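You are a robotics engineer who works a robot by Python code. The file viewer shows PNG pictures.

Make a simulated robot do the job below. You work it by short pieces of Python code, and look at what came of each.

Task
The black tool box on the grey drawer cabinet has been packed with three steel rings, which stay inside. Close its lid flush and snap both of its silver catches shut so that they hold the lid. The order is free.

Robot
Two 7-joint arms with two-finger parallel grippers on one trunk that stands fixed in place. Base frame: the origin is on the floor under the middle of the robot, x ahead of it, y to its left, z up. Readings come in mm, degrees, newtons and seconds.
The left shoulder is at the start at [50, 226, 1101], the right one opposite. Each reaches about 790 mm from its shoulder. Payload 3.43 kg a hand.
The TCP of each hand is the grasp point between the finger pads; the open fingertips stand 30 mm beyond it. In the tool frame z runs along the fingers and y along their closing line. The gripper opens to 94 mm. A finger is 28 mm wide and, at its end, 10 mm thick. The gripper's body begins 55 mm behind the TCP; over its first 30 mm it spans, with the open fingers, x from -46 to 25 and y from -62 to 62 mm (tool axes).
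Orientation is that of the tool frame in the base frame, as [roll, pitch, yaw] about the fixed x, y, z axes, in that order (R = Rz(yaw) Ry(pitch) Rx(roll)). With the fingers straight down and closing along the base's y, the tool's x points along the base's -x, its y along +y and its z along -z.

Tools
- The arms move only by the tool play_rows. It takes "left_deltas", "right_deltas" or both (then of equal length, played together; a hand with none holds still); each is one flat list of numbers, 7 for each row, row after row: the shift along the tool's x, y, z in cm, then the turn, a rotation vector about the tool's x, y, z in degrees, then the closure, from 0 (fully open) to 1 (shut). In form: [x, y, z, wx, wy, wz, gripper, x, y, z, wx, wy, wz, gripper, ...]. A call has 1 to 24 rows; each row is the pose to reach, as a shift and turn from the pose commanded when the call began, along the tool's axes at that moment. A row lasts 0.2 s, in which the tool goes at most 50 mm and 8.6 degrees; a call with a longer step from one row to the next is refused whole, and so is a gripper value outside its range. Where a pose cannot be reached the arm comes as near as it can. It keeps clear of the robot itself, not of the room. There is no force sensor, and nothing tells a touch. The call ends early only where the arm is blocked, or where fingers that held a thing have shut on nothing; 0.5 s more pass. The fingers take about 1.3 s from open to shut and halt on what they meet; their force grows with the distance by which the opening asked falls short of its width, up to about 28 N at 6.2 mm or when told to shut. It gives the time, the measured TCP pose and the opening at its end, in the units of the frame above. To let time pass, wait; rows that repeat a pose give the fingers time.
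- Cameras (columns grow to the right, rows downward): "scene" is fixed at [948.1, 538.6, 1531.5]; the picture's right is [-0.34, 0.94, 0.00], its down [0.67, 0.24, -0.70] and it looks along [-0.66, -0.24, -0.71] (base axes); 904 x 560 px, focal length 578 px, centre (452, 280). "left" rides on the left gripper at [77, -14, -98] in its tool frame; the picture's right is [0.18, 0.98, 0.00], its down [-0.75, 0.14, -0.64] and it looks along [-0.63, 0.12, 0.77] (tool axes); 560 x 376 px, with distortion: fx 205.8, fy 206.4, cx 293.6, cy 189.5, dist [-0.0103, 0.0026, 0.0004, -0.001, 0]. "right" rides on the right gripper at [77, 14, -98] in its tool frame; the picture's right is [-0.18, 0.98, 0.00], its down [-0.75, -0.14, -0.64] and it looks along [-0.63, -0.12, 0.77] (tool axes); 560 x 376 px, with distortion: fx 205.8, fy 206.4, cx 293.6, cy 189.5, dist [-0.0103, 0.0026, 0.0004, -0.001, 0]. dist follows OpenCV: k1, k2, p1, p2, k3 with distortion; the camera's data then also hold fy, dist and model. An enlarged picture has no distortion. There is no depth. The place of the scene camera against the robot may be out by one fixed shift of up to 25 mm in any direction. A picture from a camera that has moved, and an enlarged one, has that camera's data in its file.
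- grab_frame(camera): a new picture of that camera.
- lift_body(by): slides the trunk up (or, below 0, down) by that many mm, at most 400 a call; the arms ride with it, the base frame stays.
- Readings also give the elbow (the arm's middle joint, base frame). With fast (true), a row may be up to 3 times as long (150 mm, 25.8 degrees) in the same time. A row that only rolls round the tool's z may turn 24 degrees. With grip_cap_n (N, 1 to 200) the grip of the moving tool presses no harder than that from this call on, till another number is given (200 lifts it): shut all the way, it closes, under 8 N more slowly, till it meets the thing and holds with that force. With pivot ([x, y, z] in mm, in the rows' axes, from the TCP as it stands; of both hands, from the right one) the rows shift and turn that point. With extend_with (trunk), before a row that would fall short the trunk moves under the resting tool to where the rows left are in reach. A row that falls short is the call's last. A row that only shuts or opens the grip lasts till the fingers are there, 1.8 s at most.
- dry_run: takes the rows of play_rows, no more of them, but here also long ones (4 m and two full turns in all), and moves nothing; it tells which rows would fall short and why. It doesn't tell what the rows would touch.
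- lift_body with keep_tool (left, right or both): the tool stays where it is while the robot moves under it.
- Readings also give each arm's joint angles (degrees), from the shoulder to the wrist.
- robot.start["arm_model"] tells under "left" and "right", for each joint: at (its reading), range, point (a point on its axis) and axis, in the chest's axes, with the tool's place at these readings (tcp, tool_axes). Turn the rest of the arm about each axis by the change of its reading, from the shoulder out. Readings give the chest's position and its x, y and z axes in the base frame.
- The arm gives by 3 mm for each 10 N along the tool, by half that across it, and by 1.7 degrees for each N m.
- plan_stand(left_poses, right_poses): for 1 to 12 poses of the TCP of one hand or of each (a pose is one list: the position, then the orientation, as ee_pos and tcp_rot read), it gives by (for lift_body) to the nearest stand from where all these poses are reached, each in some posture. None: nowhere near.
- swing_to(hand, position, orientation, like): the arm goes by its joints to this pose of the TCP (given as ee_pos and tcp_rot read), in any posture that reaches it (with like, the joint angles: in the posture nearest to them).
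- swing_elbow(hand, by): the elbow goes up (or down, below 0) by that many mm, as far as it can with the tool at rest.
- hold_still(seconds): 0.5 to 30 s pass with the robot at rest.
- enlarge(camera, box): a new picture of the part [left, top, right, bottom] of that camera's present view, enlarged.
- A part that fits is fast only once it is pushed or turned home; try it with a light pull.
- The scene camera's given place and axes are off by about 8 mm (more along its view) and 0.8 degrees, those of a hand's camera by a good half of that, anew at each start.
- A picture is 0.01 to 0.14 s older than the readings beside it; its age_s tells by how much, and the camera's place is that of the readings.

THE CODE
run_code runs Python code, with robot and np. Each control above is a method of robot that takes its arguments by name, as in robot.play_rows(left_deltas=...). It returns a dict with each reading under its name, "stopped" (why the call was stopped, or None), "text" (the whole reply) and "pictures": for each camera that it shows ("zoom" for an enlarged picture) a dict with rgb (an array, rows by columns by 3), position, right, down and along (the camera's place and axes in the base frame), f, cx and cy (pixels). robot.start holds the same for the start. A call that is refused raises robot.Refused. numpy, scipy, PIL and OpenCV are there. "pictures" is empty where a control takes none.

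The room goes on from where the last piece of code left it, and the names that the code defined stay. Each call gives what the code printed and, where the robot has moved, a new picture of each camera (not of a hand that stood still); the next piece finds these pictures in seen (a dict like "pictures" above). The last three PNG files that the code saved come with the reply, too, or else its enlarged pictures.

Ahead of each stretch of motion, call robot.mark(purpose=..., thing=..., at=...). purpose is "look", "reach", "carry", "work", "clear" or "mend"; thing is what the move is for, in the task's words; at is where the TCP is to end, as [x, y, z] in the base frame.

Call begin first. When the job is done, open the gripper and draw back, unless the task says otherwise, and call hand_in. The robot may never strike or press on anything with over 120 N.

Request:
begin()

```text
The code runs in /workdir/runs/start0.
t: 0.0
left_ee_pos: [315.9, 442.6, 1228.2]
left_tcp_rot: [-179.9, -0.2, -179.9]
left_gripper_width: 93.8
left_joint angles: [5.3, 126.9, 19.2, 85.3, 128.1, -113.4, 8.2]
left_elbow: [52.8, 467.0, 1289.2]
right_ee_pos: [407.5, 29.0, 1197.1]
right_tcp_rot: [180.0, -0.1, 179.9]
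right_gripper_width: 94.3
right_joint angles: [119.5, 2.0, -74.9, 65.5, 112.5, -115.2, 72.7]
right_elbow: [312.8, -219.1, 1259.0]
trunk travel left (down, up): [-129.0, 138.0]
chest position: [-0.5, 0.3, 1101.7]
chest axes: [[1.0, -0.0002, 0.0], [0.0002, 1.0, 0.0], [0.0, 0.0, 1.0]]
at 0 s; pictures: scene, right, left
```

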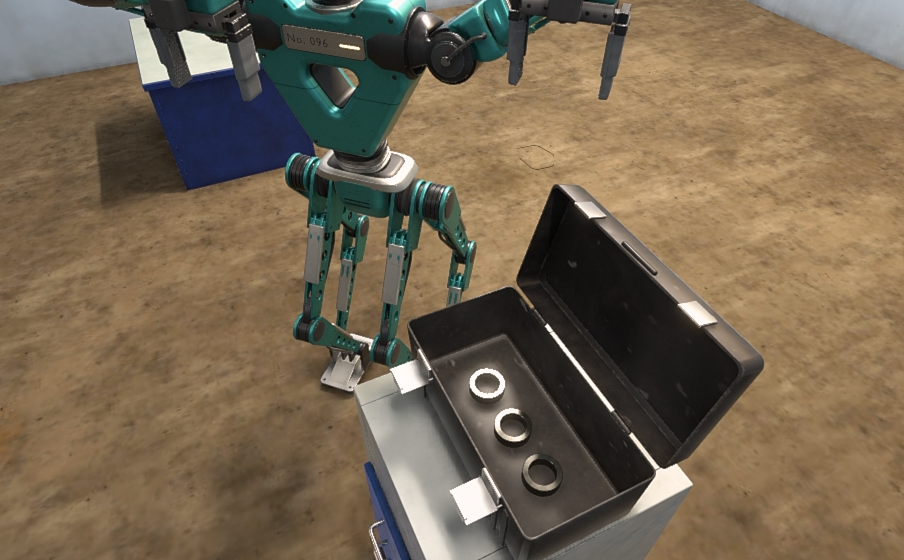

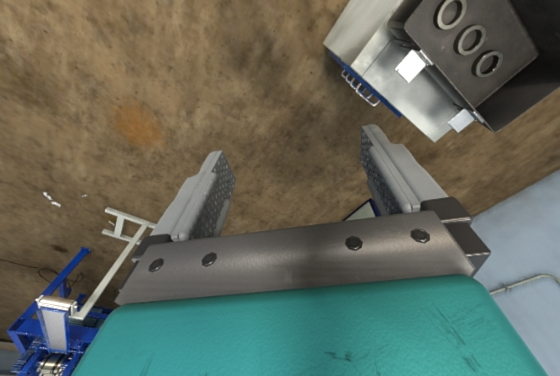

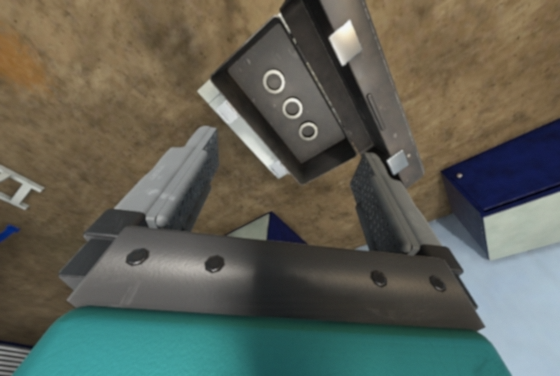

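```python
print(robot.start.keys())
for k,v in robot.start['pictures'].items():
    print(k,{a:(b if a!='rgb' else b.shape) for a,b in v.items()})
print(robot.start['arm_model'])
z1=robot.enlarge(camera='scene',box=[370,320,490,420])
z2=robot.enlarge(camera='scene',box=[430,440,560,560])
z3=robot.enlarge(camera='scene',box=[540,170,780,400])
```

```text
dict_keys(['stopped', 'text', 't', 'left_ee_pos', 'left_tcp_rot', 'left_gripper_width', 'left_joint angles', 'left_elbow', 'right_ee_pos', 'right_tcp_rot', 'right_gripper_width', 'right_joint angles', 'right_elbow', 'trunk travel left (down, up)', 'chest position', 'chest axes', 'pictures', 'arm_model'])
scene {'position': array([ 948.1,  538.6, 1531.5]), 'right': array([-0.341,  0.94 ,  0.   ]), 'down': array([ 0.6674,  0.2421, -0.7042]), 'along': array([-0.662 , -0.2402, -0.71  ]), 'f': 577.9, 'cx': 452.0, 'cy': 280.0, 'age_s': 0.083, 'rgb': (560, 904, 3)}
right {'position': array([ 332.2,   42.6, 1297.2]), 'right': array([ 1.865e-01,  9.825e-01, -7.000e-04]), 'down': array([ 0.7528, -0.1425,  0.6426]), 'along': array([ 0.6312, -0.1204, -0.7662]), 'f': 205.8, 'cx': 293.6, 'cy': 189.5, 'fy': 206.4, 'dist': array([-0.0103,  0.0026,  0.0004, -0.001 ,  0.    ]), 'model': 'radial', 'age_s': 0.038, 'rgb': (376, 560, 3)}
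left {'position': array([ 239.4,  428.3, 1326.1]), 'right': array([-1.830e-01,  9.831e-01,  1.000e-04]), 'down': array([0.7537, 0.1402, 0.6422]), 'along': array([ 0.6314,  0.1176, -0.7665]), 'f': 205.8, 'cx': 293.6, 'cy': 189.5, 'fy': 206.4, 'dist': array([-0.0103,  0.0026,  0.0004, -0.001 ,  0.    ]), 'model': 'radial', 'age_s': 0.024, 'rgb': (376, 560, 3)}
{'left': {'at': [5.29, 126.87, 19.2, 85.3, 128.13, -113.38, 8.2], 'range': [[-66.0, 170.0], [-23.0, 147.0], [-147.0, 147.0], [2.0, 144.0], [-164.0, 164.0], [-115.0, 115.0], [-172.0, 172.0]], 'point': [[50.0, 161.2, 0.0], [50.0, 225.6, 0.0], [45.0, 298.5, 54.4], [51.5, 464.7, 188.5], [134.4, 468.7, 237.1], [316.0, 442.4, 316.5], [316.0, 442.4, 261.5]], 'axis': [[0.0, -1.0, 0.0], [0.9957, 0.0, 0.0922], [0.0553, -0.8, -0.5974], [0.3971, 0.5666, -0.722], [-0.9085, 0.1311, -0.3968], [-0.1428, -0.9897, -0.0001], [0.0, -0.0001, 1.0]], 'slides': [False, False, False, False, False, False, False], 'tcp': [316.0, 442.5, 126.5], 'tool_axes': [[-1.0, 0.0002, 0.0], [0.0002, 1.0, 0.0001], [0.0, 0.0001, -1.0]]}, 'right': {'at': [119.48, 1.99, -74.87, 65.54, 112.5, -115.17, 72.73], 'range': [[-66.0, 170.0], [-23.0, 147.0], [-147.0, 147.0], [2.0, 144.0], [-164.0, 164.0], [-115.0, 115.0], [-172.0, 172.0]], 'point': [[50.0, -161.2, 0.0], [50.0, -225.6, 0.0], [129.3, -228.8, 44.8], [312.3, -216.9, 154.3], [354.4, -144.2, 201.2], [408.3, 28.5, 286.3], [408.4, 28.5, 231.3]], 'axis': [[0.0, -1.0, 0.0], [0.4921, 0.0, -0.8706], [0.87, -0.0347, 0.4918], [-0.4829, -0.2608, 0.8359], [0.2698, 0.8638, 0.4254], [0.9544, -0.2984, 0.0005], [0.0005, 0.0, -1.0]], 'slides': [False, False, False, False, False, False, False], 'tcp': [408.4, 28.5, 96.3], 'tool_axes': [[-1.0, 0.0017, -0.0005], [0.0017, 1.0, 0.0], [0.0005, 0.0, -1.0]]}}
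at 0 s; pictures: 002_zoom.png, 003_zoom.png, 004_zoom.png
```

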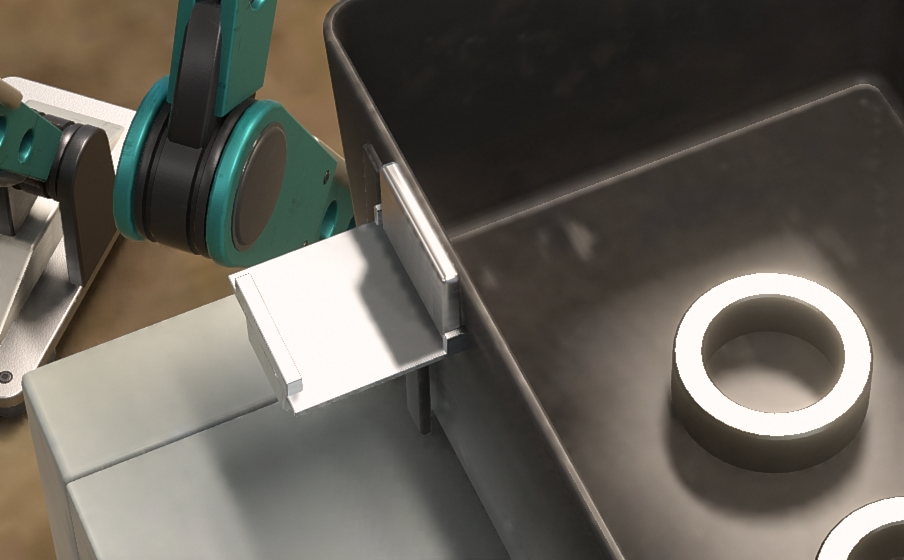

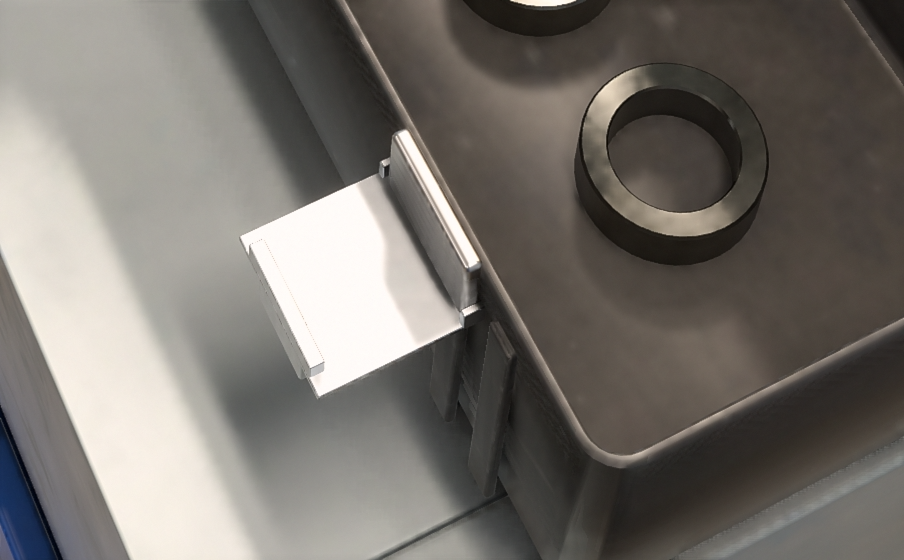

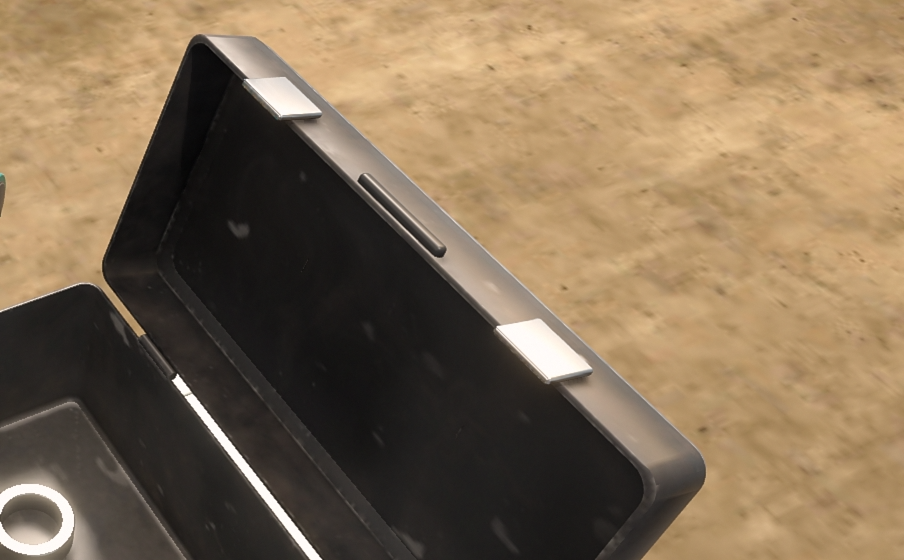

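```python
from PIL import Image
P={}
def Z(name,cam,box):
    r=robot.enlarge(camera=cam,box=box)
    p=r['pictures']['zoom']; P[name]=p
    Image.fromarray(p['rgb']).save(name+'.png')
    print(name,{a:(b if a!='rgb' else b.shape) for a,b in p.items()})
    return p
for n,z in (('z1',z1),('z2',z2),('z3',z3)): P[n]=z['pictures']['zoom']
Z('S','scene',[340,170,800,560]);Z('L','left',[180,0,450,200]);Z('R','right',[320,0,560,160])
```

```text
S {'position': array([ 948.1,  538.6, 1531.5]), 'right': array([-0.341,  0.94 ,  0.   ]), 'down': array([ 0.6674,  0.2421, -0.7042]), 'along': array([-0.662 , -0.2402, -0.71  ]), 'f': 829.9, 'cx': 282.6, 'cy': 157.9, 'age_s': 0.083, 'rgb': (560, 904, 3)}
L {'position': array([ 239.4,  428.3, 1326.1]), 'right': array([-1.830e-01,  9.831e-01,  1.000e-04]), 'down': array([0.7537, 0.1402, 0.6422]), 'along': array([ 0.6314,  0.1176, -0.7665]), 'f': 382.9, 'cx': 238.8, 'cy': 355.9, 'age_s': 0.024, 'rgb': (375, 560, 3)}
R {'position': array([ 332.2,   42.6, 1297.2]), 'right': array([ 1.865e-01,  9.825e-01, -7.000e-04]), 'down': array([ 0.7528, -0.1425,  0.6426]), 'along': array([ 0.6312, -0.1204, -0.7662]), 'f': 472.6, 'cx': -60.9, 'cy': 441.3, 'age_s': 0.038, 'rgb': (375, 560, 3)}
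at 0 s; pictures: S.png, L.png, R.png
```

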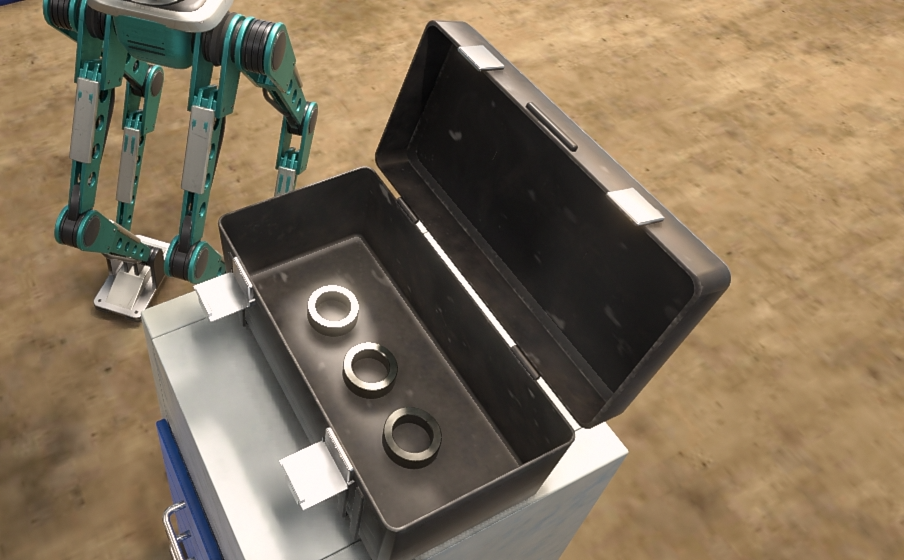

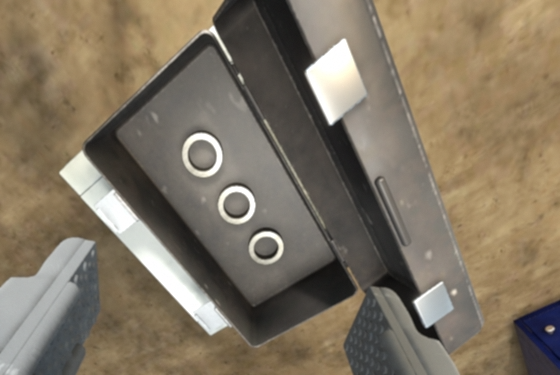

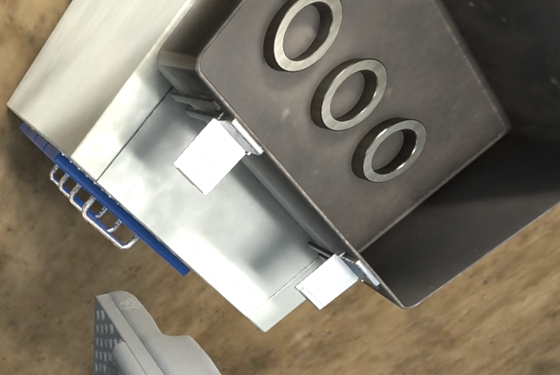

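```python
def ray(p,uv):
    d=p['along']+p['right']*(uv[0]-p['cx'])/p['f']+p['down']*(uv[1]-p['cy'])/p.get('fy',p['f'])
    return np.array(p['position'],float),d/np.linalg.norm(d)
def proj(p,X):
    d=np.array(X)-p['position'];z=d@p['along']
    return np.stack([p['cx']+p['f']*(d@p['right'])/z,p['cy']+p.get('fy',p['f'])*(d@p['down'])/z],-1)
def tri(obs):
    A=np.zeros((3,3));b=np.zeros(3);rs=[]
    for n,uv in obs.items():
        o,d=ray(P[n],uv);M=np.eye(3)-np.outer(d,d);A+=M;b+=M@o;rs.append((o,M))
    X=np.linalg.solve(A,b)
    return X,[round(float(np.linalg.norm(M@(X-o))),1) for o,M in rs]
np.set_printoptions(precision=1,suppress=True)
O={'fn':dict(S=(222,217),L=(84,148),R=(197,63)),
'ff':dict(S=(391,531),L=(252,346),R=(408,308)),
'bn':dict(S=(371,168),L=(210,30)),
'bf':dict(S=(575,436),L=(356,292)),
'r1':dict(S=(333,305),L=(202,154),R=(307,31)),
'r2':dict(S=(370,366),L=(237,204),R=(353,94)),
'r3':dict(S=(412,434),L=(266,247),R=(394,150)),
'cn1':dict(S=(195,286),R=(174,163),L=(95,208)),
'cn2':dict(S=(210,321),R=(205,195),L=(118,235)),
'cf1':dict(S=(280,461),R=(296,287)),
'cf2':dict(S=(305,509),R=(320,310)),
'pn1':dict(S=(459,46),L=(306,72)),'pn2':dict(S=(485,45),L=(345,39)),'pn3':dict(S=(504,66),L=(367,96)),'pn4':dict(S=(479,70),L=(331,125)),
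'pf1':dict(S=(608,194),L=(414,303)),'pf2':dict(S=(634,188),L=(442,281)),'pf3':dict(S=(664,218),L=(453,308)),'pf4':dict(S=(638,224),L=(426,328)),
'cab':dict(S=(142,313),L=(60,173),R=(72,157)),
}
for k,o in O.items(): print(k,*tri(o))
for k,o in O.items():
    if 'L' in o and 'R' in o: print(k,'LR',*tri({a:o[a] for a in 'LR'}))
```

```text
fn [380.7 255.3 793.6] [4.0, 2.9, 5.0]
ff [656.3 529.6 786.1] [4.1, 0.8, 4.4]
bn [240.9 397.9 795.2] [0.2, 0.2]
bf [513.3 671.  793.7] [1.8, 1.8]
r1 [384.7 397.1 692.4] [3.3, 2.3, 4.9]
r2 [447.7 461.5 689.1] [3.3, 2.6, 4.9]
r3 [511.2 525.6 688. ] [3.5, 1.9, 4.8]
cn1 [462.6 256.4 766.3] [2.9, 3.9, 4.0]
cn2 [498.3 289.9 766. ] [2.1, 2.7, 2.3]
cf1 [618.7 412.6 761.4] [3.9, 3.9]
cf2 [654.2 449.5 761.4] [4.5, 4.5]
pn1 [ 249.6  476.2 1010.3] [0.6, 0.6]
pn2 [ 228.2  498.8 1001.8] [2.0, 2.0]
pn3 [ 255.   524.2 1001.4] [0.9, 0.9]
pn4 [ 276.2  502.9 1006.7] [0.1, 0.1]
pf1 [ 405.4  635.5 1006. ] [1.8, 1.8]
pf2 [381.9 657.1 997.1] [2.7, 2.7]
pf3 [408.4 683.6 996.8] [2.1, 2.1]
pf4 [ 431.2  661.7 1005.8] [1.6, 1.6]
cab [457.7 175.9 668.2] [1.3, 2.0, 1.6]
fn LR [384.1 255.1 783.2] [0.5, 0.5]
ff LR [662.3 531.6 779. ] [0.1, 0.1]
r1 LR [387.7 399.  681.7] [1.6, 1.6]
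r2 LR [452.1 464.9 677.2] [0.9, 0.9]
r3 LR [516.5 529.4 676.8] [0.6, 0.6]
cn1 LR [466.7 256.5 756.9] [2.1, 2.1]
cn2 LR [501.1 290.  760.5] [1.4, 1.4]
cab LR [459.6 175.7 662.5] [0.4, 0.4]
at 0 s; pictures: none, as the robot has not moved
```

```python
import io,contextlib
def Zq(name,cam,box,up=1):
    r=robot.enlarge(camera=cam,box=box)
    p=dict(r['pictures']['zoom'])
    if up!=1:
        im=Image.fromarray(p['rgb']);im=im.resize((im.width*up,im.height*up),Image.BICUBIC)
        p['rgb']=np.array(im)
        for k in('f','cx','cy'):p[k]=p[k]*up
    P[name]=p;Image.fromarray(p['rgb']).save(name+'.png');return p
Zq('R1','right',[380,25,455,90],2);Zq('R2','right',[435,90,510,140],2);Zq('L1','left',[300,0,400,80],2)
```

```text
at 0 s; pictures: R1.png, R2.png, L1.png
```

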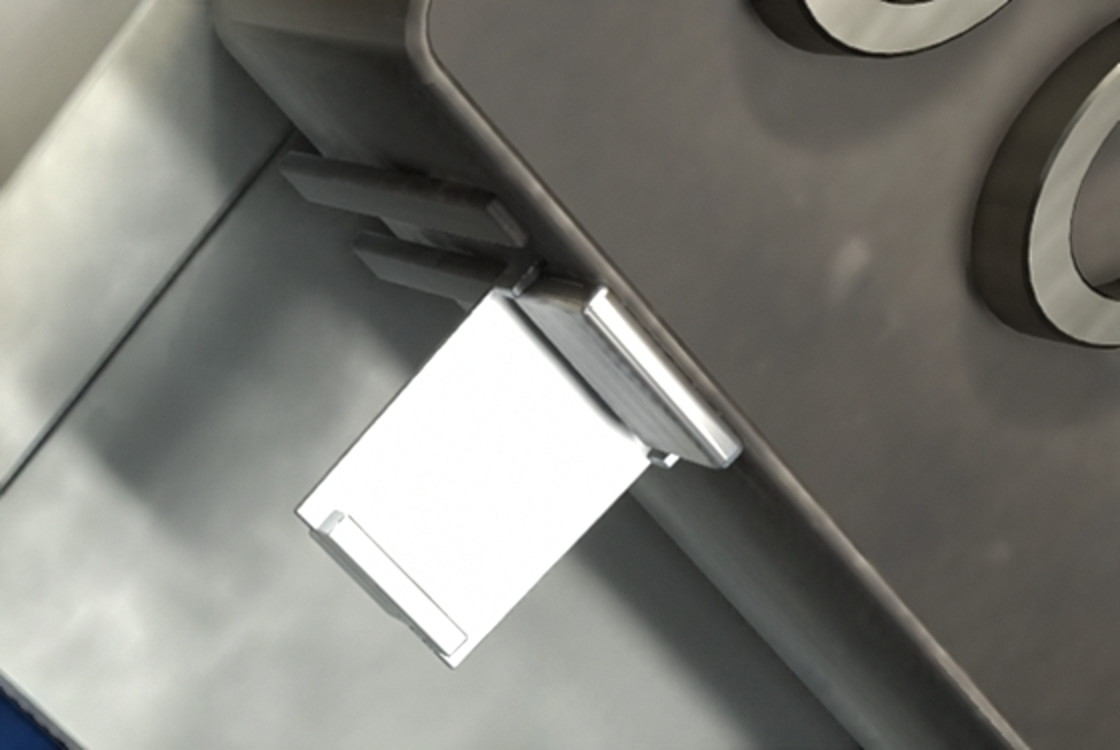

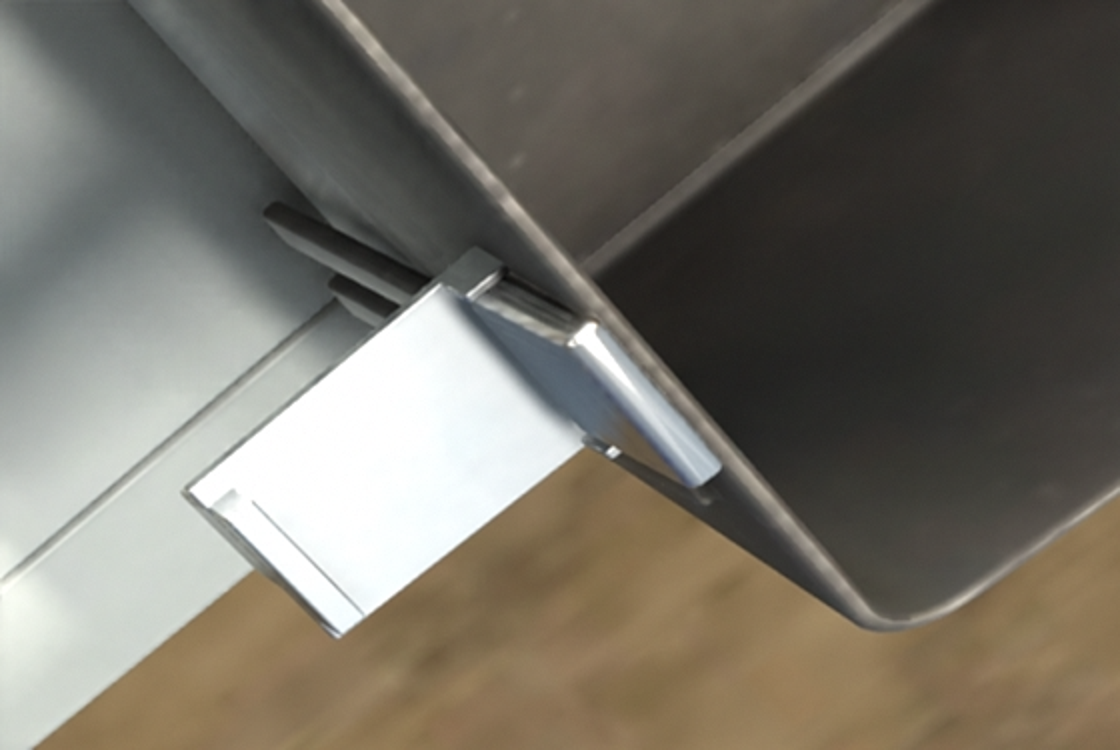

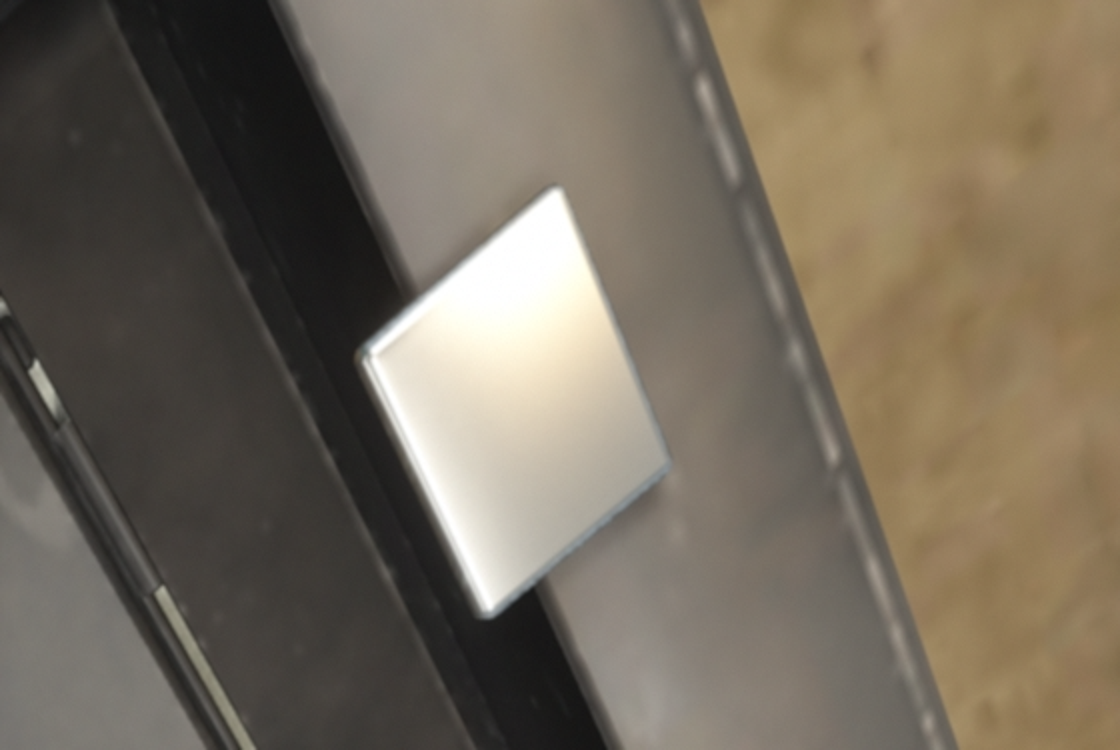

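```python
Zq('SF1','scene',[490,20,640,113]);Zq('SF2','scene',[140,20,290,113]);Zq('S4','scene',[600,340,790,520])
```

```text
at 0 s; pictures: SF1.png, SF2.png, S4.png
```

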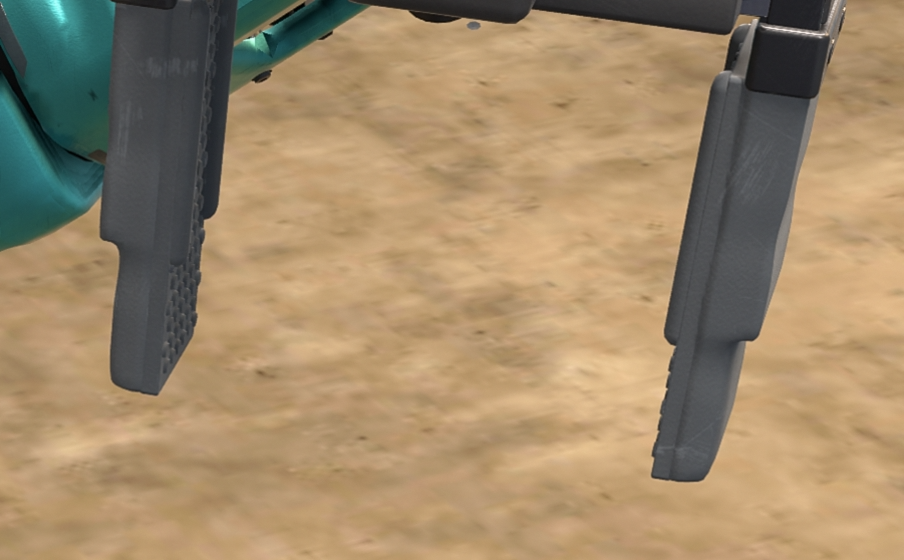

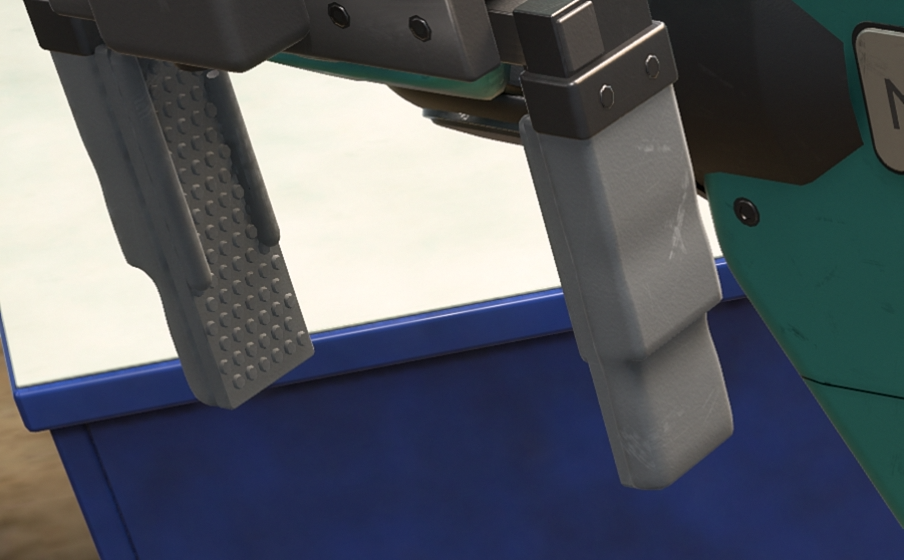

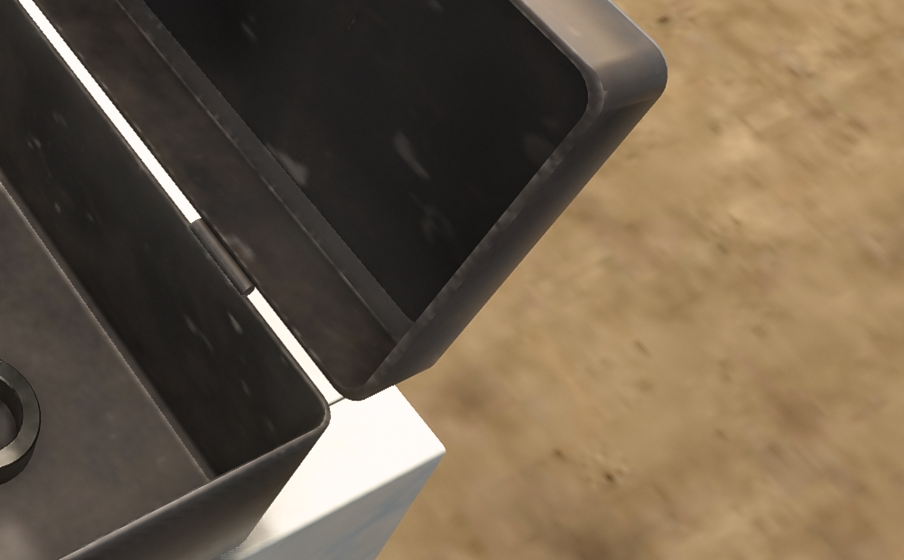

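```python
from scipy.spatial.transform import Rotation as Rot, Slerp
from scipy.optimize import least_squares
def Rm(rpy): return Rot.from_euler('xyz',rpy,degrees=True).as_matrix()
def pose(r,h): return np.array(r[h+'_ee_pos'],float),Rm(r[h+'_tcp_rot'])
st=robot.start
CAM={n:('scene',np.eye(3)) for n in('S','z1','z2','z3','SF1','SF2','S4')}
for n in('L','L1'):CAM[n]=('left',pose(st,'left')[1])
for n in('R','R1','R2'):CAM[n]=('right',pose(st,'right')[1])
def corr(n,c):
    cam,Rt=CAM[n];i=['scene','left','right'].index(cam);d=c[6*i:6*i+6];p=dict(P[n])
    Q=Rot.from_rotvec(Rt@np.radians(d[3:])).as_matrix()
    p['position']=p['position']+Rt@d[:3]
    for k in('right','down','along'):p[k]=Q@p[k]
    return p
def tp(r,h,v):
    p,R=pose(r,h);return p+R@np.array(v,float)
KN=[('SF1',(158,394),tp(st,'left',(-12,-47,30))),('SF1',(197,335),tp(st,'left',(12,-47,30))),('SF1',(652,477),tp(st,'left',(-12,47,30))),
('SF2',(233,408),tp(st,'right',(-12,-47,30))),('SF2',(314,351),tp(st,'right',(12,-47,30))),('SF2',(622,485),tp(st,'right',(-12,47,30)))]
O2={k:O[k] for k in('r1','r2','r3','cab','fn','ff','bn','bf')}
O2.update({'cn1':dict(z1=(229,276),R1=(295,512)),'cn2':dict(z1=(296,413),R1=(454,668)),
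'cf1':dict(z2=(240,237),R2=(185,491)),'cf2':dict(z2=(319,396),R2=(339,637)),
'hn1':dict(z1=(377,223),R1=(497,287)),'hn2':dict(z1=(445,352),R1=(651,461)),
'hf1':dict(z2=(381,174),R2=(439,284)),'hf2':dict(z2=(464,326),R2=(585,443)),
'tn1':dict(z1=(387,165),R1=(597,297)),'tn2':dict(z1=(451,277),R1=(733,458)),
'tf1':dict(z2=(400,132),R2=(585,329)),'tf2':dict(z2=(474,266),R2=(710,476)),
'pn1':dict(z3=(244,80),L1=(362,355)),'pn2':dict(z3=(285,77),L1=(558,186)),'pn3':dict(z3=(320,113),L1=(669,468)),'pn4':dict(z3=(279,117),L1=(486,615)),
'pf1':dict(z3=(496,327),L=(414,303)),'pf2':dict(z3=(540,319),L=(442,281)),'pf3':dict(z3=(591,370),L=(453,308)),'pf4':dict(z3=(548,380),L=(426,328))})
keys=list(O2)
same=[['r1','r2','r3'],['cn1','cn2','cf1','cf2'],['hn1','hn2','hf1','hf2'],['tn1','tn2','tf1','tf2'],['pn1','pn4','pf1','pf4'],['pn2','pn3','pf2','pf3']]
def res(x):
    c=x[:18];X=dict(zip(keys,x[18:].reshape(-1,3)));cp={n:corr(n,c) for n in CAM}
    r=list(c/np.array([14]*3+[.6]*3+[3]*3+[.35]*3+[3]*3+[.35]*3))
    for n,uv,Xk in KN:r+=list((proj(cp[n],Xk)-uv)/cp[n]['f']/0.0015)
    for k in keys:
        for n,uv in O2[k].items(): r+=list((proj(cp[n],X[k])-uv)/max(1.0,cp[n]['f']*.001)/(3 if k in('fn','ff','bn','bf','cab') else 1))
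    for s in same:
        z=np.array([X[k][2] for k in s]);r+=list((z-z.mean())/.5)
    return np.array(r)
x0=np.r_[np.zeros(18),np.concatenate([tri(O2[k])[0] for k in keys])]
s=least_squares(res,x0);C=s.x[:18];print(C.reshape(3,6),s.cost)
cov=np.linalg.inv(s.jac.T@s.jac);sd=np.sqrt(np.diag(cov))[18:].reshape(-1,3)
X=dict(zip(keys,s.x[18:].reshape(-1,3)))
d=sum(X[a+'f'+i]-X[a+'n'+i] for a in 'chtp' for i in '12');yaw=np.arctan2(d[1],d[0]);print(np.degrees(yaw))
U=np.array([np.cos(yaw),np.sin(yaw),0]);N=np.array([U[1],-U[0],0]);B=np.stack([N,U,[0,0,1]],1)
O0=np.mean([X[k] for k in same[3]],0)-2*N;O0[2]=0;print(O0)
for k,e in zip(keys,sd):print(k,X[k],(X[k]-O0)@B,e)
```

```text
[[  2.8  -2.2 -14.6   0.2   0.   -0.3]
 [ -1.9   2.    6.   -0.1   0.2   0.1]
 [  1.3   1.3   0.8  -0.1  -0.   -0.4]] 14.089890568867046
45.232035057945076
[523.4 393.6   0. ]
r1 [385.3 402.5 679.4] [-104.3  -91.   679.4] [2.5 1.5 4.8]
r2 [448.7 466.7 679.2] [-104.6   -0.7  679.2] [2.4 1.5 4.8]
r3 [512.4 530.9 679.2] [-104.6   89.7  679.2] [2.4 1.6 4.8]
cab [458.8 179.9 655.3] [ 104.6 -197.2  655.3] [3.1 2.9 6.9]
fn [381.9 259.1 781. ] [  -5.7 -195.2  781. ] [2.7 2.3 5.2]
ff [658.1 535.  778.8] [ -4.  195.3 778.8] [3.  2.3 5.2]
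bn [241.1 401.  778.1] [-205.6 -193.5  778.1] [3.7 2.8 7.2]
bf [517.3 675.3 781.6] [-202.8  195.7  781.6] [4.  3.2 6.9]
cn1 [463.3 259.2 753.3] [  52.  -137.8  753.3] [2.  1.4 3.7]
cn2 [499.4 296.  753.3] [ 51.6 -86.2 753.3] [2.  1.3 3.7]
cf1 [621.3 417.8 753.2] [ 52.4  86.1 753.2] [2.  1.2 3.7]
cf2 [657.1 455.  753.4] [ 51.7 137.7 753.4] [2.1 1.2 3.8]
hn1 [430.8 292.4 753.4] [   5.5 -137.1  753.4] [2.1 1.3 3.8]
hn2 [466.7 328.1 753.6] [  5.9 -86.4 753.6] [2.1 1.2 3.8]
hf1 [588.9 450.8 753.4] [  6.2  86.8 753.4] [2.1 1.1 3.8]
hf2 [624.6 487.2 753.5] [  5.9 137.7 753.5] [2.2 1.2 3.8]
tn1 [430.3 297.3 782.4] [   1.7 -133.9  782.4] [2.1 1.3 3.5]
tn2 [461.7 328.2 782.5] [  2.3 -89.9 782.5] [2.  1.2 3.5]
tf1 [587.9 456.  782.4] [  1.8  89.7 782.4] [2.1 1.1 3.5]
tf2 [619.3 487.2 782.4] [  2.2 134.  782.4] [2.1 1.2 3.6]
pn1 [251.4 479.4 993.8] [-253.5 -130.7  993.8] [2.3 1.2 2.2]
pn2 [229.  501.5 985.3] [-285.  -130.7  985.3] [2.4 1.3 2.3]
pn3 [256.3 528.7 985.3] [-284.7  -92.2  985.3] [2.4 1.3 2.3]
pn4 [278.1 506.5 993.7] [-253.7  -92.6  993.7] [2.3 1.2 2.2]
pf1 [409.1 638.8 994.1] [-253.9   93.6  994.1] [2.3 1.5 2.2]
pf2 [386.1 661.1 985.2] [-285.8   93.2  985.2] [2.3 1.6 2.3]
pf3 [412.9 687.4 985.2] [-285.4  130.8  985.2] [2.3 1.7 2.3]
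pf4 [435.8 665.5 994. ] [-253.7  131.3  994. ] [2.3 1.6 2.2]
at 0 s; pictures: none, as the robot has not moved
```

```python
import cv2
def W(b): return O0+np.array(b,float)@B.T
def Bx(w): return (np.array(w,float)-O0)@B
def hit(n,uv,ax,val):
    o,d=ray(corr(n,C),uv);o=Bx(o);d=d@B;return o+d*(val-o[ax])/d[ax]
for uv in[(195,222),(250,292)]:print('hinge',hit('S4',uv,2,781))
for uv in[(141,336),(175,376)]:print('hinge',hit('z3',uv,2,781))
for uv in[(100,538),(300,437)]:print('far rim',hit('S4',uv,2,780))
for uv in[(100,117),(300,374)]:print('back rim',hit('S4',uv,2,780))
for uv in[(385,370),(450,290),(580,135),(437,364),(660,100)]:print('lid side',hit('S4',uv,1,200))
for uv in[(445,450),(395,385)]:print('cab',hit('S4',uv,2,657))
print('cab',hit('S',(142,313),2,657),hit('S',(225,558),2,657))
def lidpt(a,r,t,u,H=(-210,781)):
    a=np.radians(a);return np.array([H[0]+r*np.cos(a)-t*np.sin(a),u,H[1]+r*np.sin(a)+t*np.cos(a)])
def over(n,lines,name,up=1):
    p=corr(n,C);im=cv2.resize(p['rgb'],None,fx=up,fy=up,interpolation=cv2.INTER_CUBIC)
    for L in lines: cv2.polylines(im,[np.int32(proj(p,W(np.array(L)))*up*16)],True,(0,255,0),1,cv2.LINE_AA,4)
    Image.fromarray(im).save(name)
def model(a): return [[(0,-200,780),(0,200,780),(-208,200,780),(-208,-200,780)]]+[[lidpt(a,2,t,-200),lidpt(a,2,t,200),lidpt(a,210,t,200),lidpt(a,210,t,-200)] for t in(0,48)]
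over('S',model(104),'o1.png');over('L',model(104),'o2.png',2)
```

```text
hinge [-209.3   91.7  781. ]
hinge [-209.7  132.5  781. ]
hinge [-208.8 -133.3  781. ]
hinge [-210.8  -91.8  781. ]
far rim [-83.4 196.9 780. ]
far rim [-186.2  197.5  780. ]
back rim [-203.7   22.3  780. ]
back rim [-205.   174.2  780. ]
lid side [-217.   200.   818.5]
lid side [-230.8  200.   873.2]
lid side [-257.1  200.   964.4]
lid side [-255.   200.   792.5]
lid side [-298.5  200.   961.4]
cab [-312.2  199.9  657. ]
cab [-313.2  161.9  657. ]
cab [ 104.6 -195.4  657. ] [123.7 113.2 657. ]
at 0 s; pictures: o1.png, o2.png
```

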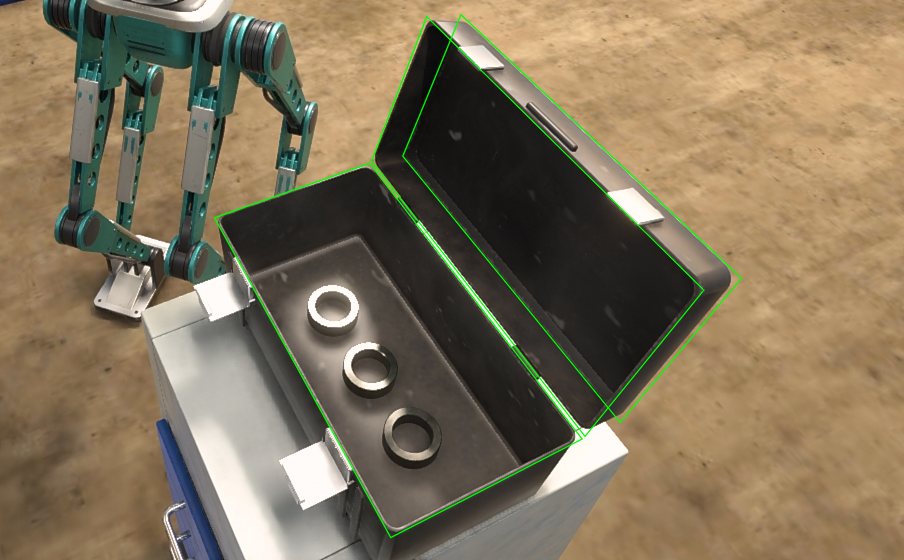

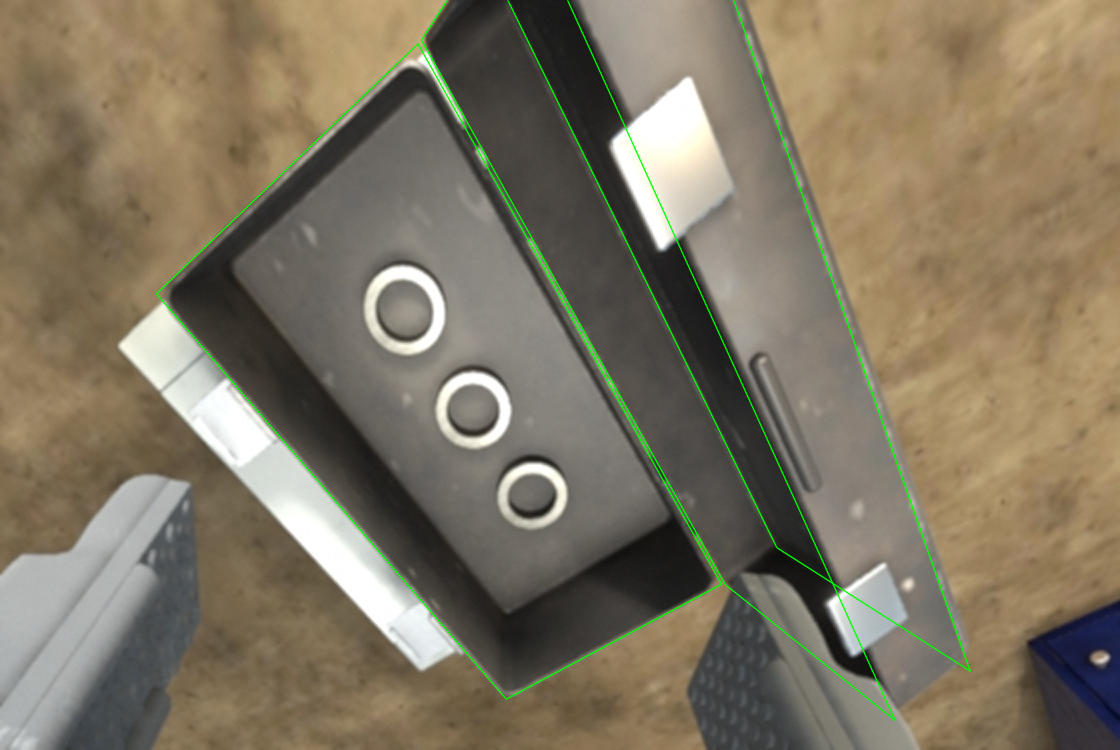

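```python
AM=st['arm_model']
def fk(h,q,cz=1101.7):
    m=AM[h];R=np.eye(3);t=np.zeros(3);pts=[]
    for a,p,q0,qi in zip(m['axis'],m['point'],m['at'],q):
        p=np.array(p);pts.append(R@p+t);Q=Rot.from_rotvec(np.array(a)*np.radians(qi-q0)).as_matrix()
        t=t+R@(p-Q@p);R=R@Q
    o=np.array([0,0,cz])
    return R@np.array(m['tcp'])+t+o,R@np.array(m['tool_axes']).T,np.array(pts)+o
def ik(h,p,R,q0,cz=1101.7):
    lo,hi=np.array(AM[h]['range']).T;q0=np.clip(q0,lo+.1,hi-.1)
    def f(q):
        a,b,_=fk(h,q,cz);return np.r_[a-p,200*Rot.from_matrix(R.T@b).as_rotvec(),.02*(q-q0)]
    s=least_squares(f,q0,bounds=(lo,hi));return s.x,np.linalg.norm(s.fun[:6])
def TR(phi,psi=0):
    f=np.radians(phi);z=np.array([-np.sin(f),0,-np.cos(f)]);x=np.array([0,-1.,0]);y=np.cross(z,x)
    return B@np.stack([x,y,z],1)@Rot.from_euler('y',-psi,degrees=True).as_matrix()
HG=(-208,781)
def cage(a,phi,psi,u=-45):
    R0=TR(phi);rim=W(lidpt(a,207,0,u,HG));top=(W(lidpt(a,207,48,u,HG))-rim)@R0
    z0=max(0,top[2]);dl=np.radians(90-a-phi);ymax=top[1]+max(0,np.tan(dl))*(z0+30-top[2])
    return rim+R0@np.array([0,ymax/2,z0]),TR(phi,psi),ymax
cmd={h:pose(st,h) for h in('left','right')}
def rows(h,path):
    p0,R0=cmd[h];out=[]
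    for p,R,g in path: out+=list(R0.T@(p-p0)/10)+list(Rot.from_matrix(R0.T@R).as_rotvec(degrees=True))+[g]
    return [float(v) for v in out]
def steps(h,path):
    L=[cmd[h]]+[x[:2] for x in path]
    return max(np.linalg.norm(a[0]-b[0]) for a,b in zip(L,L[1:])),max(np.degrees(Rot.from_matrix(a[1].T@b[1]).magnitude()) for a,b in zip(L,L[1:]))
def play(h,path,**k):
    global last
    last=r=robot.play_rows(**{h+'_deltas':rows(h,path)},**k);cmd[h]=path[-1][:2]
    p,R=pose(r,h);print(r['text']);print('box',Bx(p),'err',(p-cmd[h][0])@B,Rot.from_matrix(cmd[h][1].T@R).as_rotvec(degrees=True));return r
def ease(n): 
    t=np.arange(1,n+1)/n;return .25*t+.75*(3*t*t-2*t**3)
def bez(pts,t):
    pts=[np.array(p,float) for p in pts]
    while len(pts)>1:pts=[a*(1-t)+b*t for a,b in zip(pts,pts[1:])]
    return pts[0]
def sl(Ra,Rb,t): return Ra@Rot.from_rotvec(Rot.from_matrix(Ra.T@Rb).as_rotvec()*min(1,max(0,t))).as_matrix()
print(TR(0),TR(50,30)[:,2]@B)
pg,Rg,_=cage(103,-5,0)
app=[(bez([cmd['left'][0],pg-Rg[:,2]*170,pg-Rg[:,2]*90,pg],t),sl(cmd['left'][1],Rg,t/.75),0) for t in ease(13)]
print(pg,steps('left',app));print(robot.dry_run(left_deltas=rows('left',app))['text'])
q=np.array(st['left_joint angles'])
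for p,R,g in app:q,e=ik('left',p,R,q)
print(q,e,fk('left',q)[2][3])
arc=[]
for t in np.linspace(0,1,10):
    p,R,w=cage(103-92*t,-5+60*t,20*t);arc.append((p,R,0));q,e=ik('left',p,R,q);print(Bx(p),round(w),q,round(e,1),fk('left',q)[2][3])
print(robot.dry_run(left_deltas=rows('left',app+arc))['text'])
for u,phi,psi,cz in[(-112,50,20,1101),(-112,50,20,975),(105,40,45,975),(105,45,40,975),(105,40,35,975),(105,35,35,975)]:
    R=TR(phi,psi);p=W((48,u,735))-30*R[:,2];q2,e=ik('left',p,R,q,cz);print(u,phi,psi,cz,q2,round(e,1),fk('left',q2,cz)[2][3])
```

```text
[[-0.7 -0.7  0. ]
 [-0.7  0.7  0. ]
 [ 0.   0.  -1. ]] [-0.7  0.5 -0.6]
[294.6 557.2 974. ] (np.float64(30.20183574276597), np.float64(6.391155242977739))
every row is in reach
[ 39.6 112.5 -45.8  98.8 110.4 -80.6  37.2] 0.00042401244607404427 [  -5.   511.7 1190.1]
[-277.7  -45.   974. ] 48 [ 39.6 112.5 -45.8  98.8 110.4 -80.6  37.2] 0.0 [  -5.   511.7 1190.1]
[-242.1  -45.   984.7] 48 [ 34.2 105.6 -32.4 102.  100.3 -89.8  48.6] 0.0 [  24.   521.2 1170.1]
[-205.  -45.  989.] 48 [  42.6   88.2  -27.6  103.4   83.7 -109.7   57.1] 0.0 [  75.6  529.  1100.1]
[-169.1  -45.   984.6] 49 [  76.9   80.1  -63.1  103.1   78.  -115.    62.6] 0.1 [ 120.1  521.8 1094.8]
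[-135.1  -45.   973.5] 52 [  93.2   72.7  -85.4  101.2   76.5 -115.    67.7] 0.0 [ 159.2  509.7 1109.5]
[-104.   -45.   956.7] 54 [  97.    64.4  -95.6   97.8   75.  -115.    71.6] 0.0 [ 198.2  491.1 1118.1]
[-76.5 -45.  934.8] 56 [  96.6   56.1 -102.    93.1   73.4 -115.    74. ] 0.0 [ 234.9  466.9 1119.2]
[-53.5 -45.  908.7] 59 [  94.3   48.1 -106.7   87.1   71.6 -115.    75.1] 0.0 [ 267.   438.9 1112.3]
[-35.8 -45.  879.2] 62 [  90.6   40.5 -110.5   80.2   69.5 -115.    74.8] 0.0 [ 293.1  408.8 1097.5]
[-23.7 -45.  847.5] 66 [  86.1   33.5 -113.9   72.3   67.  -114.9   73.3] 0.0 [ 312.2  378.2 1075.9]
left hand would fall short: row 22, 23 (row 22: joint 1, 2 at its end (1 is at the shoulder); short by 21.0 mm and 4.0 degrees; another posture of the arm reaches the last pose; with extend_with the robot looks for a place from which the rows are in reach)
-112 50 20 1101 [  73.7   13.1 -110.7   53.4   68.5 -109.1   80.9] 0.0 [ 336.1  276.1 1009.8]
-112 50 20 975 [  93.9   18.1 -118.8   70.3   84.6 -115.    84. ] 0.0 [344.2 303.5 985.3]
105 40 45 975 [  88.7   25.5 -117.3   50.9   51.5  -86.3   64.1] 0.0 [331.7 340.1 959.3]
105 45 40 975 [  86.3   18.6 -117.8   36.9   56.1  -87.8   55. ] 0.0 [342.4 305.7 946.9]
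105 40 35 975 [  86.5   18.4 -114.5   32.6   60.1  -87.2   53.1] 0.0 [343.1 304.  949.1]
105 35 35 975 [  88.2   23.  -112.5   40.1   60.   -86.2   57.5] 0.0 [336.6 327.1 958.2]
at 0 s; pictures: scene
```

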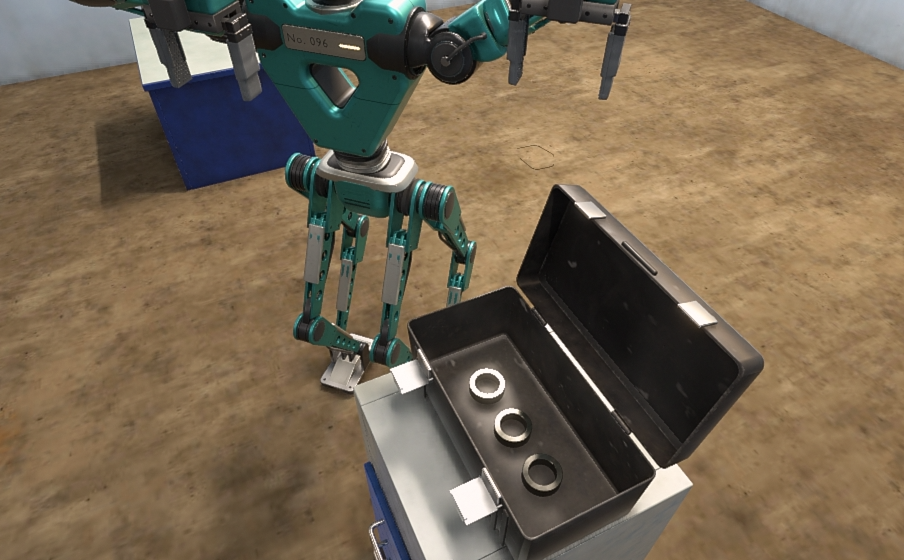

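```python
def plan(ps0,ps1,ph0,ph1,u,na=11,nb=13):
    pg,Rg,_=cage(103,ph0,ps0,u);up=np.array([0,0,1.])
    app=[(bez([cmd['left'][0],pg+up*170,pg+up*90,pg],t),sl(cmd['left'][1],Rg,t/.85),0) for t in ease(na)]
    arc=[cage(103-92*t,ph0+(ph1-ph0)*t,ps0+(ps1-ps0)*t,u)[:2]+(0,) for t in np.linspace(0,1,nb+1)[1:]]
    return app,arc
for a in[(20,20,-5,55,-45),(30,30,-5,55,-45),(30,30,-10,50,-45),(40,35,-10,50,-45),(20,30,-13,50,-45),(25,25,-10,50,-160),(35,35,-10,50,0)]:
    app,arc=plan(*a);r=robot.dry_run(left_deltas=rows('left',app+arc));print(a,r['text'])
print({k:v for k,v in r.items() if k!='pictures'})
```

```text
(20, 20, -5, 55, -45) every row is in reach
(30, 30, -5, 55, -45) every row is in reach
(30, 30, -10, 50, -45) every row is in reach
(40, 35, -10, 50, -45) every row is in reach
(20, 30, -13, 50, -45) every row is in reach
(25, 25, -10, 50, -160) left hand would fall short: row 17 (row 17: joint 6 at its end (1 is at the shoulder); short by 20.0 mm and 4.0 degrees; another posture of the arm reaches the last pose; with extend_with the robot looks for a place from which the rows are in reach)
(35, 35, -10, 50, 0) every row is in reach
{'stopped': None, 'text': 'every row is in reach', 'every row is in reach': ''}
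at 0 s; pictures: scene
```

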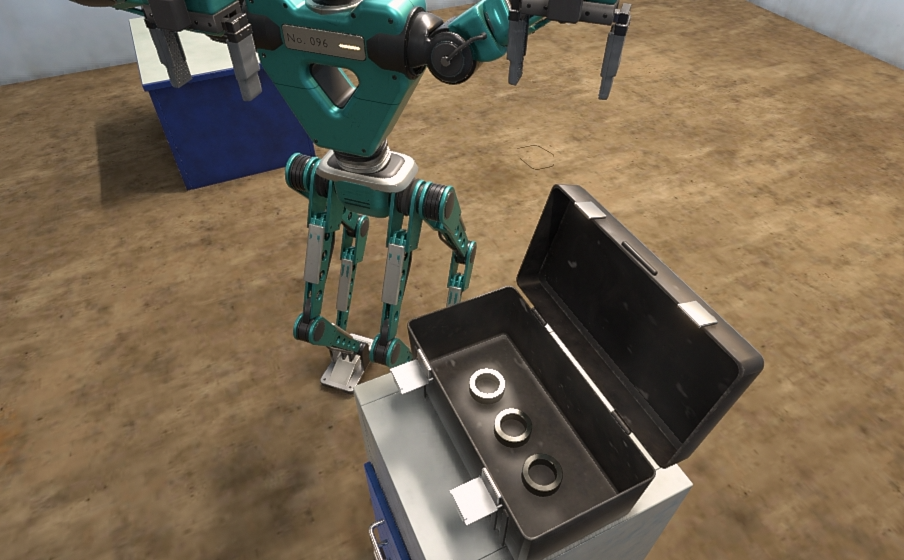

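```python
a_,b_=plan(22,22,-8,55,-45);t_=robot.dry_run(left_deltas=rows('left',a_+b_))['text'];print(t_)
app,_=plan(22,22,-8,55,-45,na=13)
print(steps('left',app))
if t_.startswith('every'):
    robot.mark(purpose='reach',thing='lid of the black tool box',at=app[-1][0].tolist())
    play('left',app)
```

```text
every row is in reach
(np.float64(29.438995756300837), np.float64(6.460159433561299))
t: 3.0
left_ee_pos: [295.8, 558.4, 975.3]
left_tcp_rot: [-171.3, 21.7, -131.7]
left_gripper_width: 93.8
left_joint angles: [46.6, 124.1, -57.5, 115.7, 98.0, -54.4, 47.3]
left_elbow: [-57.6, 487.1, 1217.5]
right_ee_pos: [407.5, 29.0, 1197.1]
right_tcp_rot: [180.0, -0.1, 179.9]
right_gripper_width: 94.3
right_joint angles: [119.5, 2.0, -74.9, 65.6, 112.5, -115.2, 72.8]
right_elbow: [312.8, -219.1, 1259.0]
left joints allow a turn about the tool's z of: [220.0, -160.0]
trunk travel left (down, up): [-129.0, 138.0]
chest position: [-0.5, 0.3, 1101.9]
chest axes: [[1.0, 0.0, 0.0], [0.0, 1.0, 0.0], [0.0, 0.0, 1.0]]
box [-277.7  -43.3  975.3] err [-0.   1.7  0.1] [0.1 0.1 0.1]
at 3 s; pictures: scene, left
```

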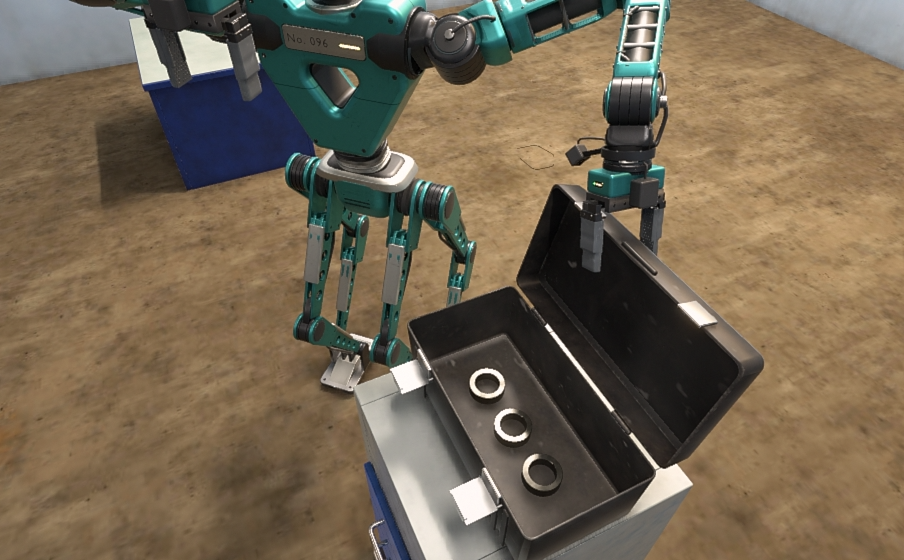

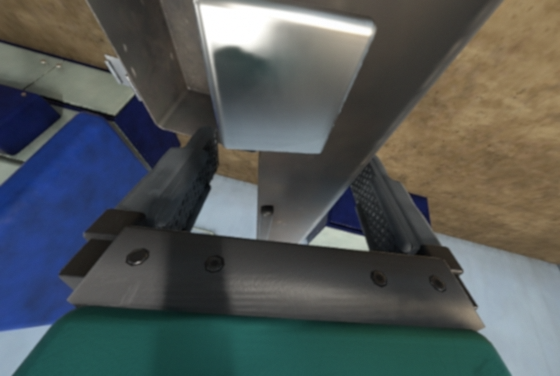

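```python
def Zc(name,cam,box,up=1):
    Zq(name,cam,box,up);CAM[name]=(cam,np.eye(3) if cam=='scene' else pose(last,cam)[1])
def mkarc(n=20,ph1=55,ps1=22,a1=11,w=78):
    return [cage(103+(a1-103)*t,-8+(ph1+8)*t,22+(ps1-22)*t)[:2]+(1-w/94,) for t in ease(n)]
arc=mkarc();print(steps('left',arc));print(robot.dry_run(left_deltas=rows('left',arc))['text'])
r1=last
Zc('L2','left',[100,0,480,255],2);Zc('S5','scene',[540,130,700,290])
def fingers(r,h):
    w=r[h+'_gripper_width']/2
    return [[Bx(tp(r,h,(x,s*w,z))) for x,z in((-12,30),(12,30),(12,-30),(-12,-30))] for s in(-1,1)]
def model(a): return [[(-1,-197,781),(-1,197,781),(-204,197,781),(-204,-197,781)]]+[[lidpt(a,4,t,-197,HG),lidpt(a,4,t,197,HG),lidpt(a,207,t,197,HG),lidpt(a,207,t,-150,HG)] for t in(0,48)]
over('S5',fingers(last,'left'),'S5.png');over('L2',[[Bx(X['pn%d'%i]) for i in(1,2,3,4)]]+fingers(last,'left')+[m[2:] for m in model(103)[1:]],'L2.png')
```

```text
(np.float64(21.911956691326896), np.float64(4.319437500000007))
every row is in reach
at 3 s; pictures: scene, S5.png, L2.png
```

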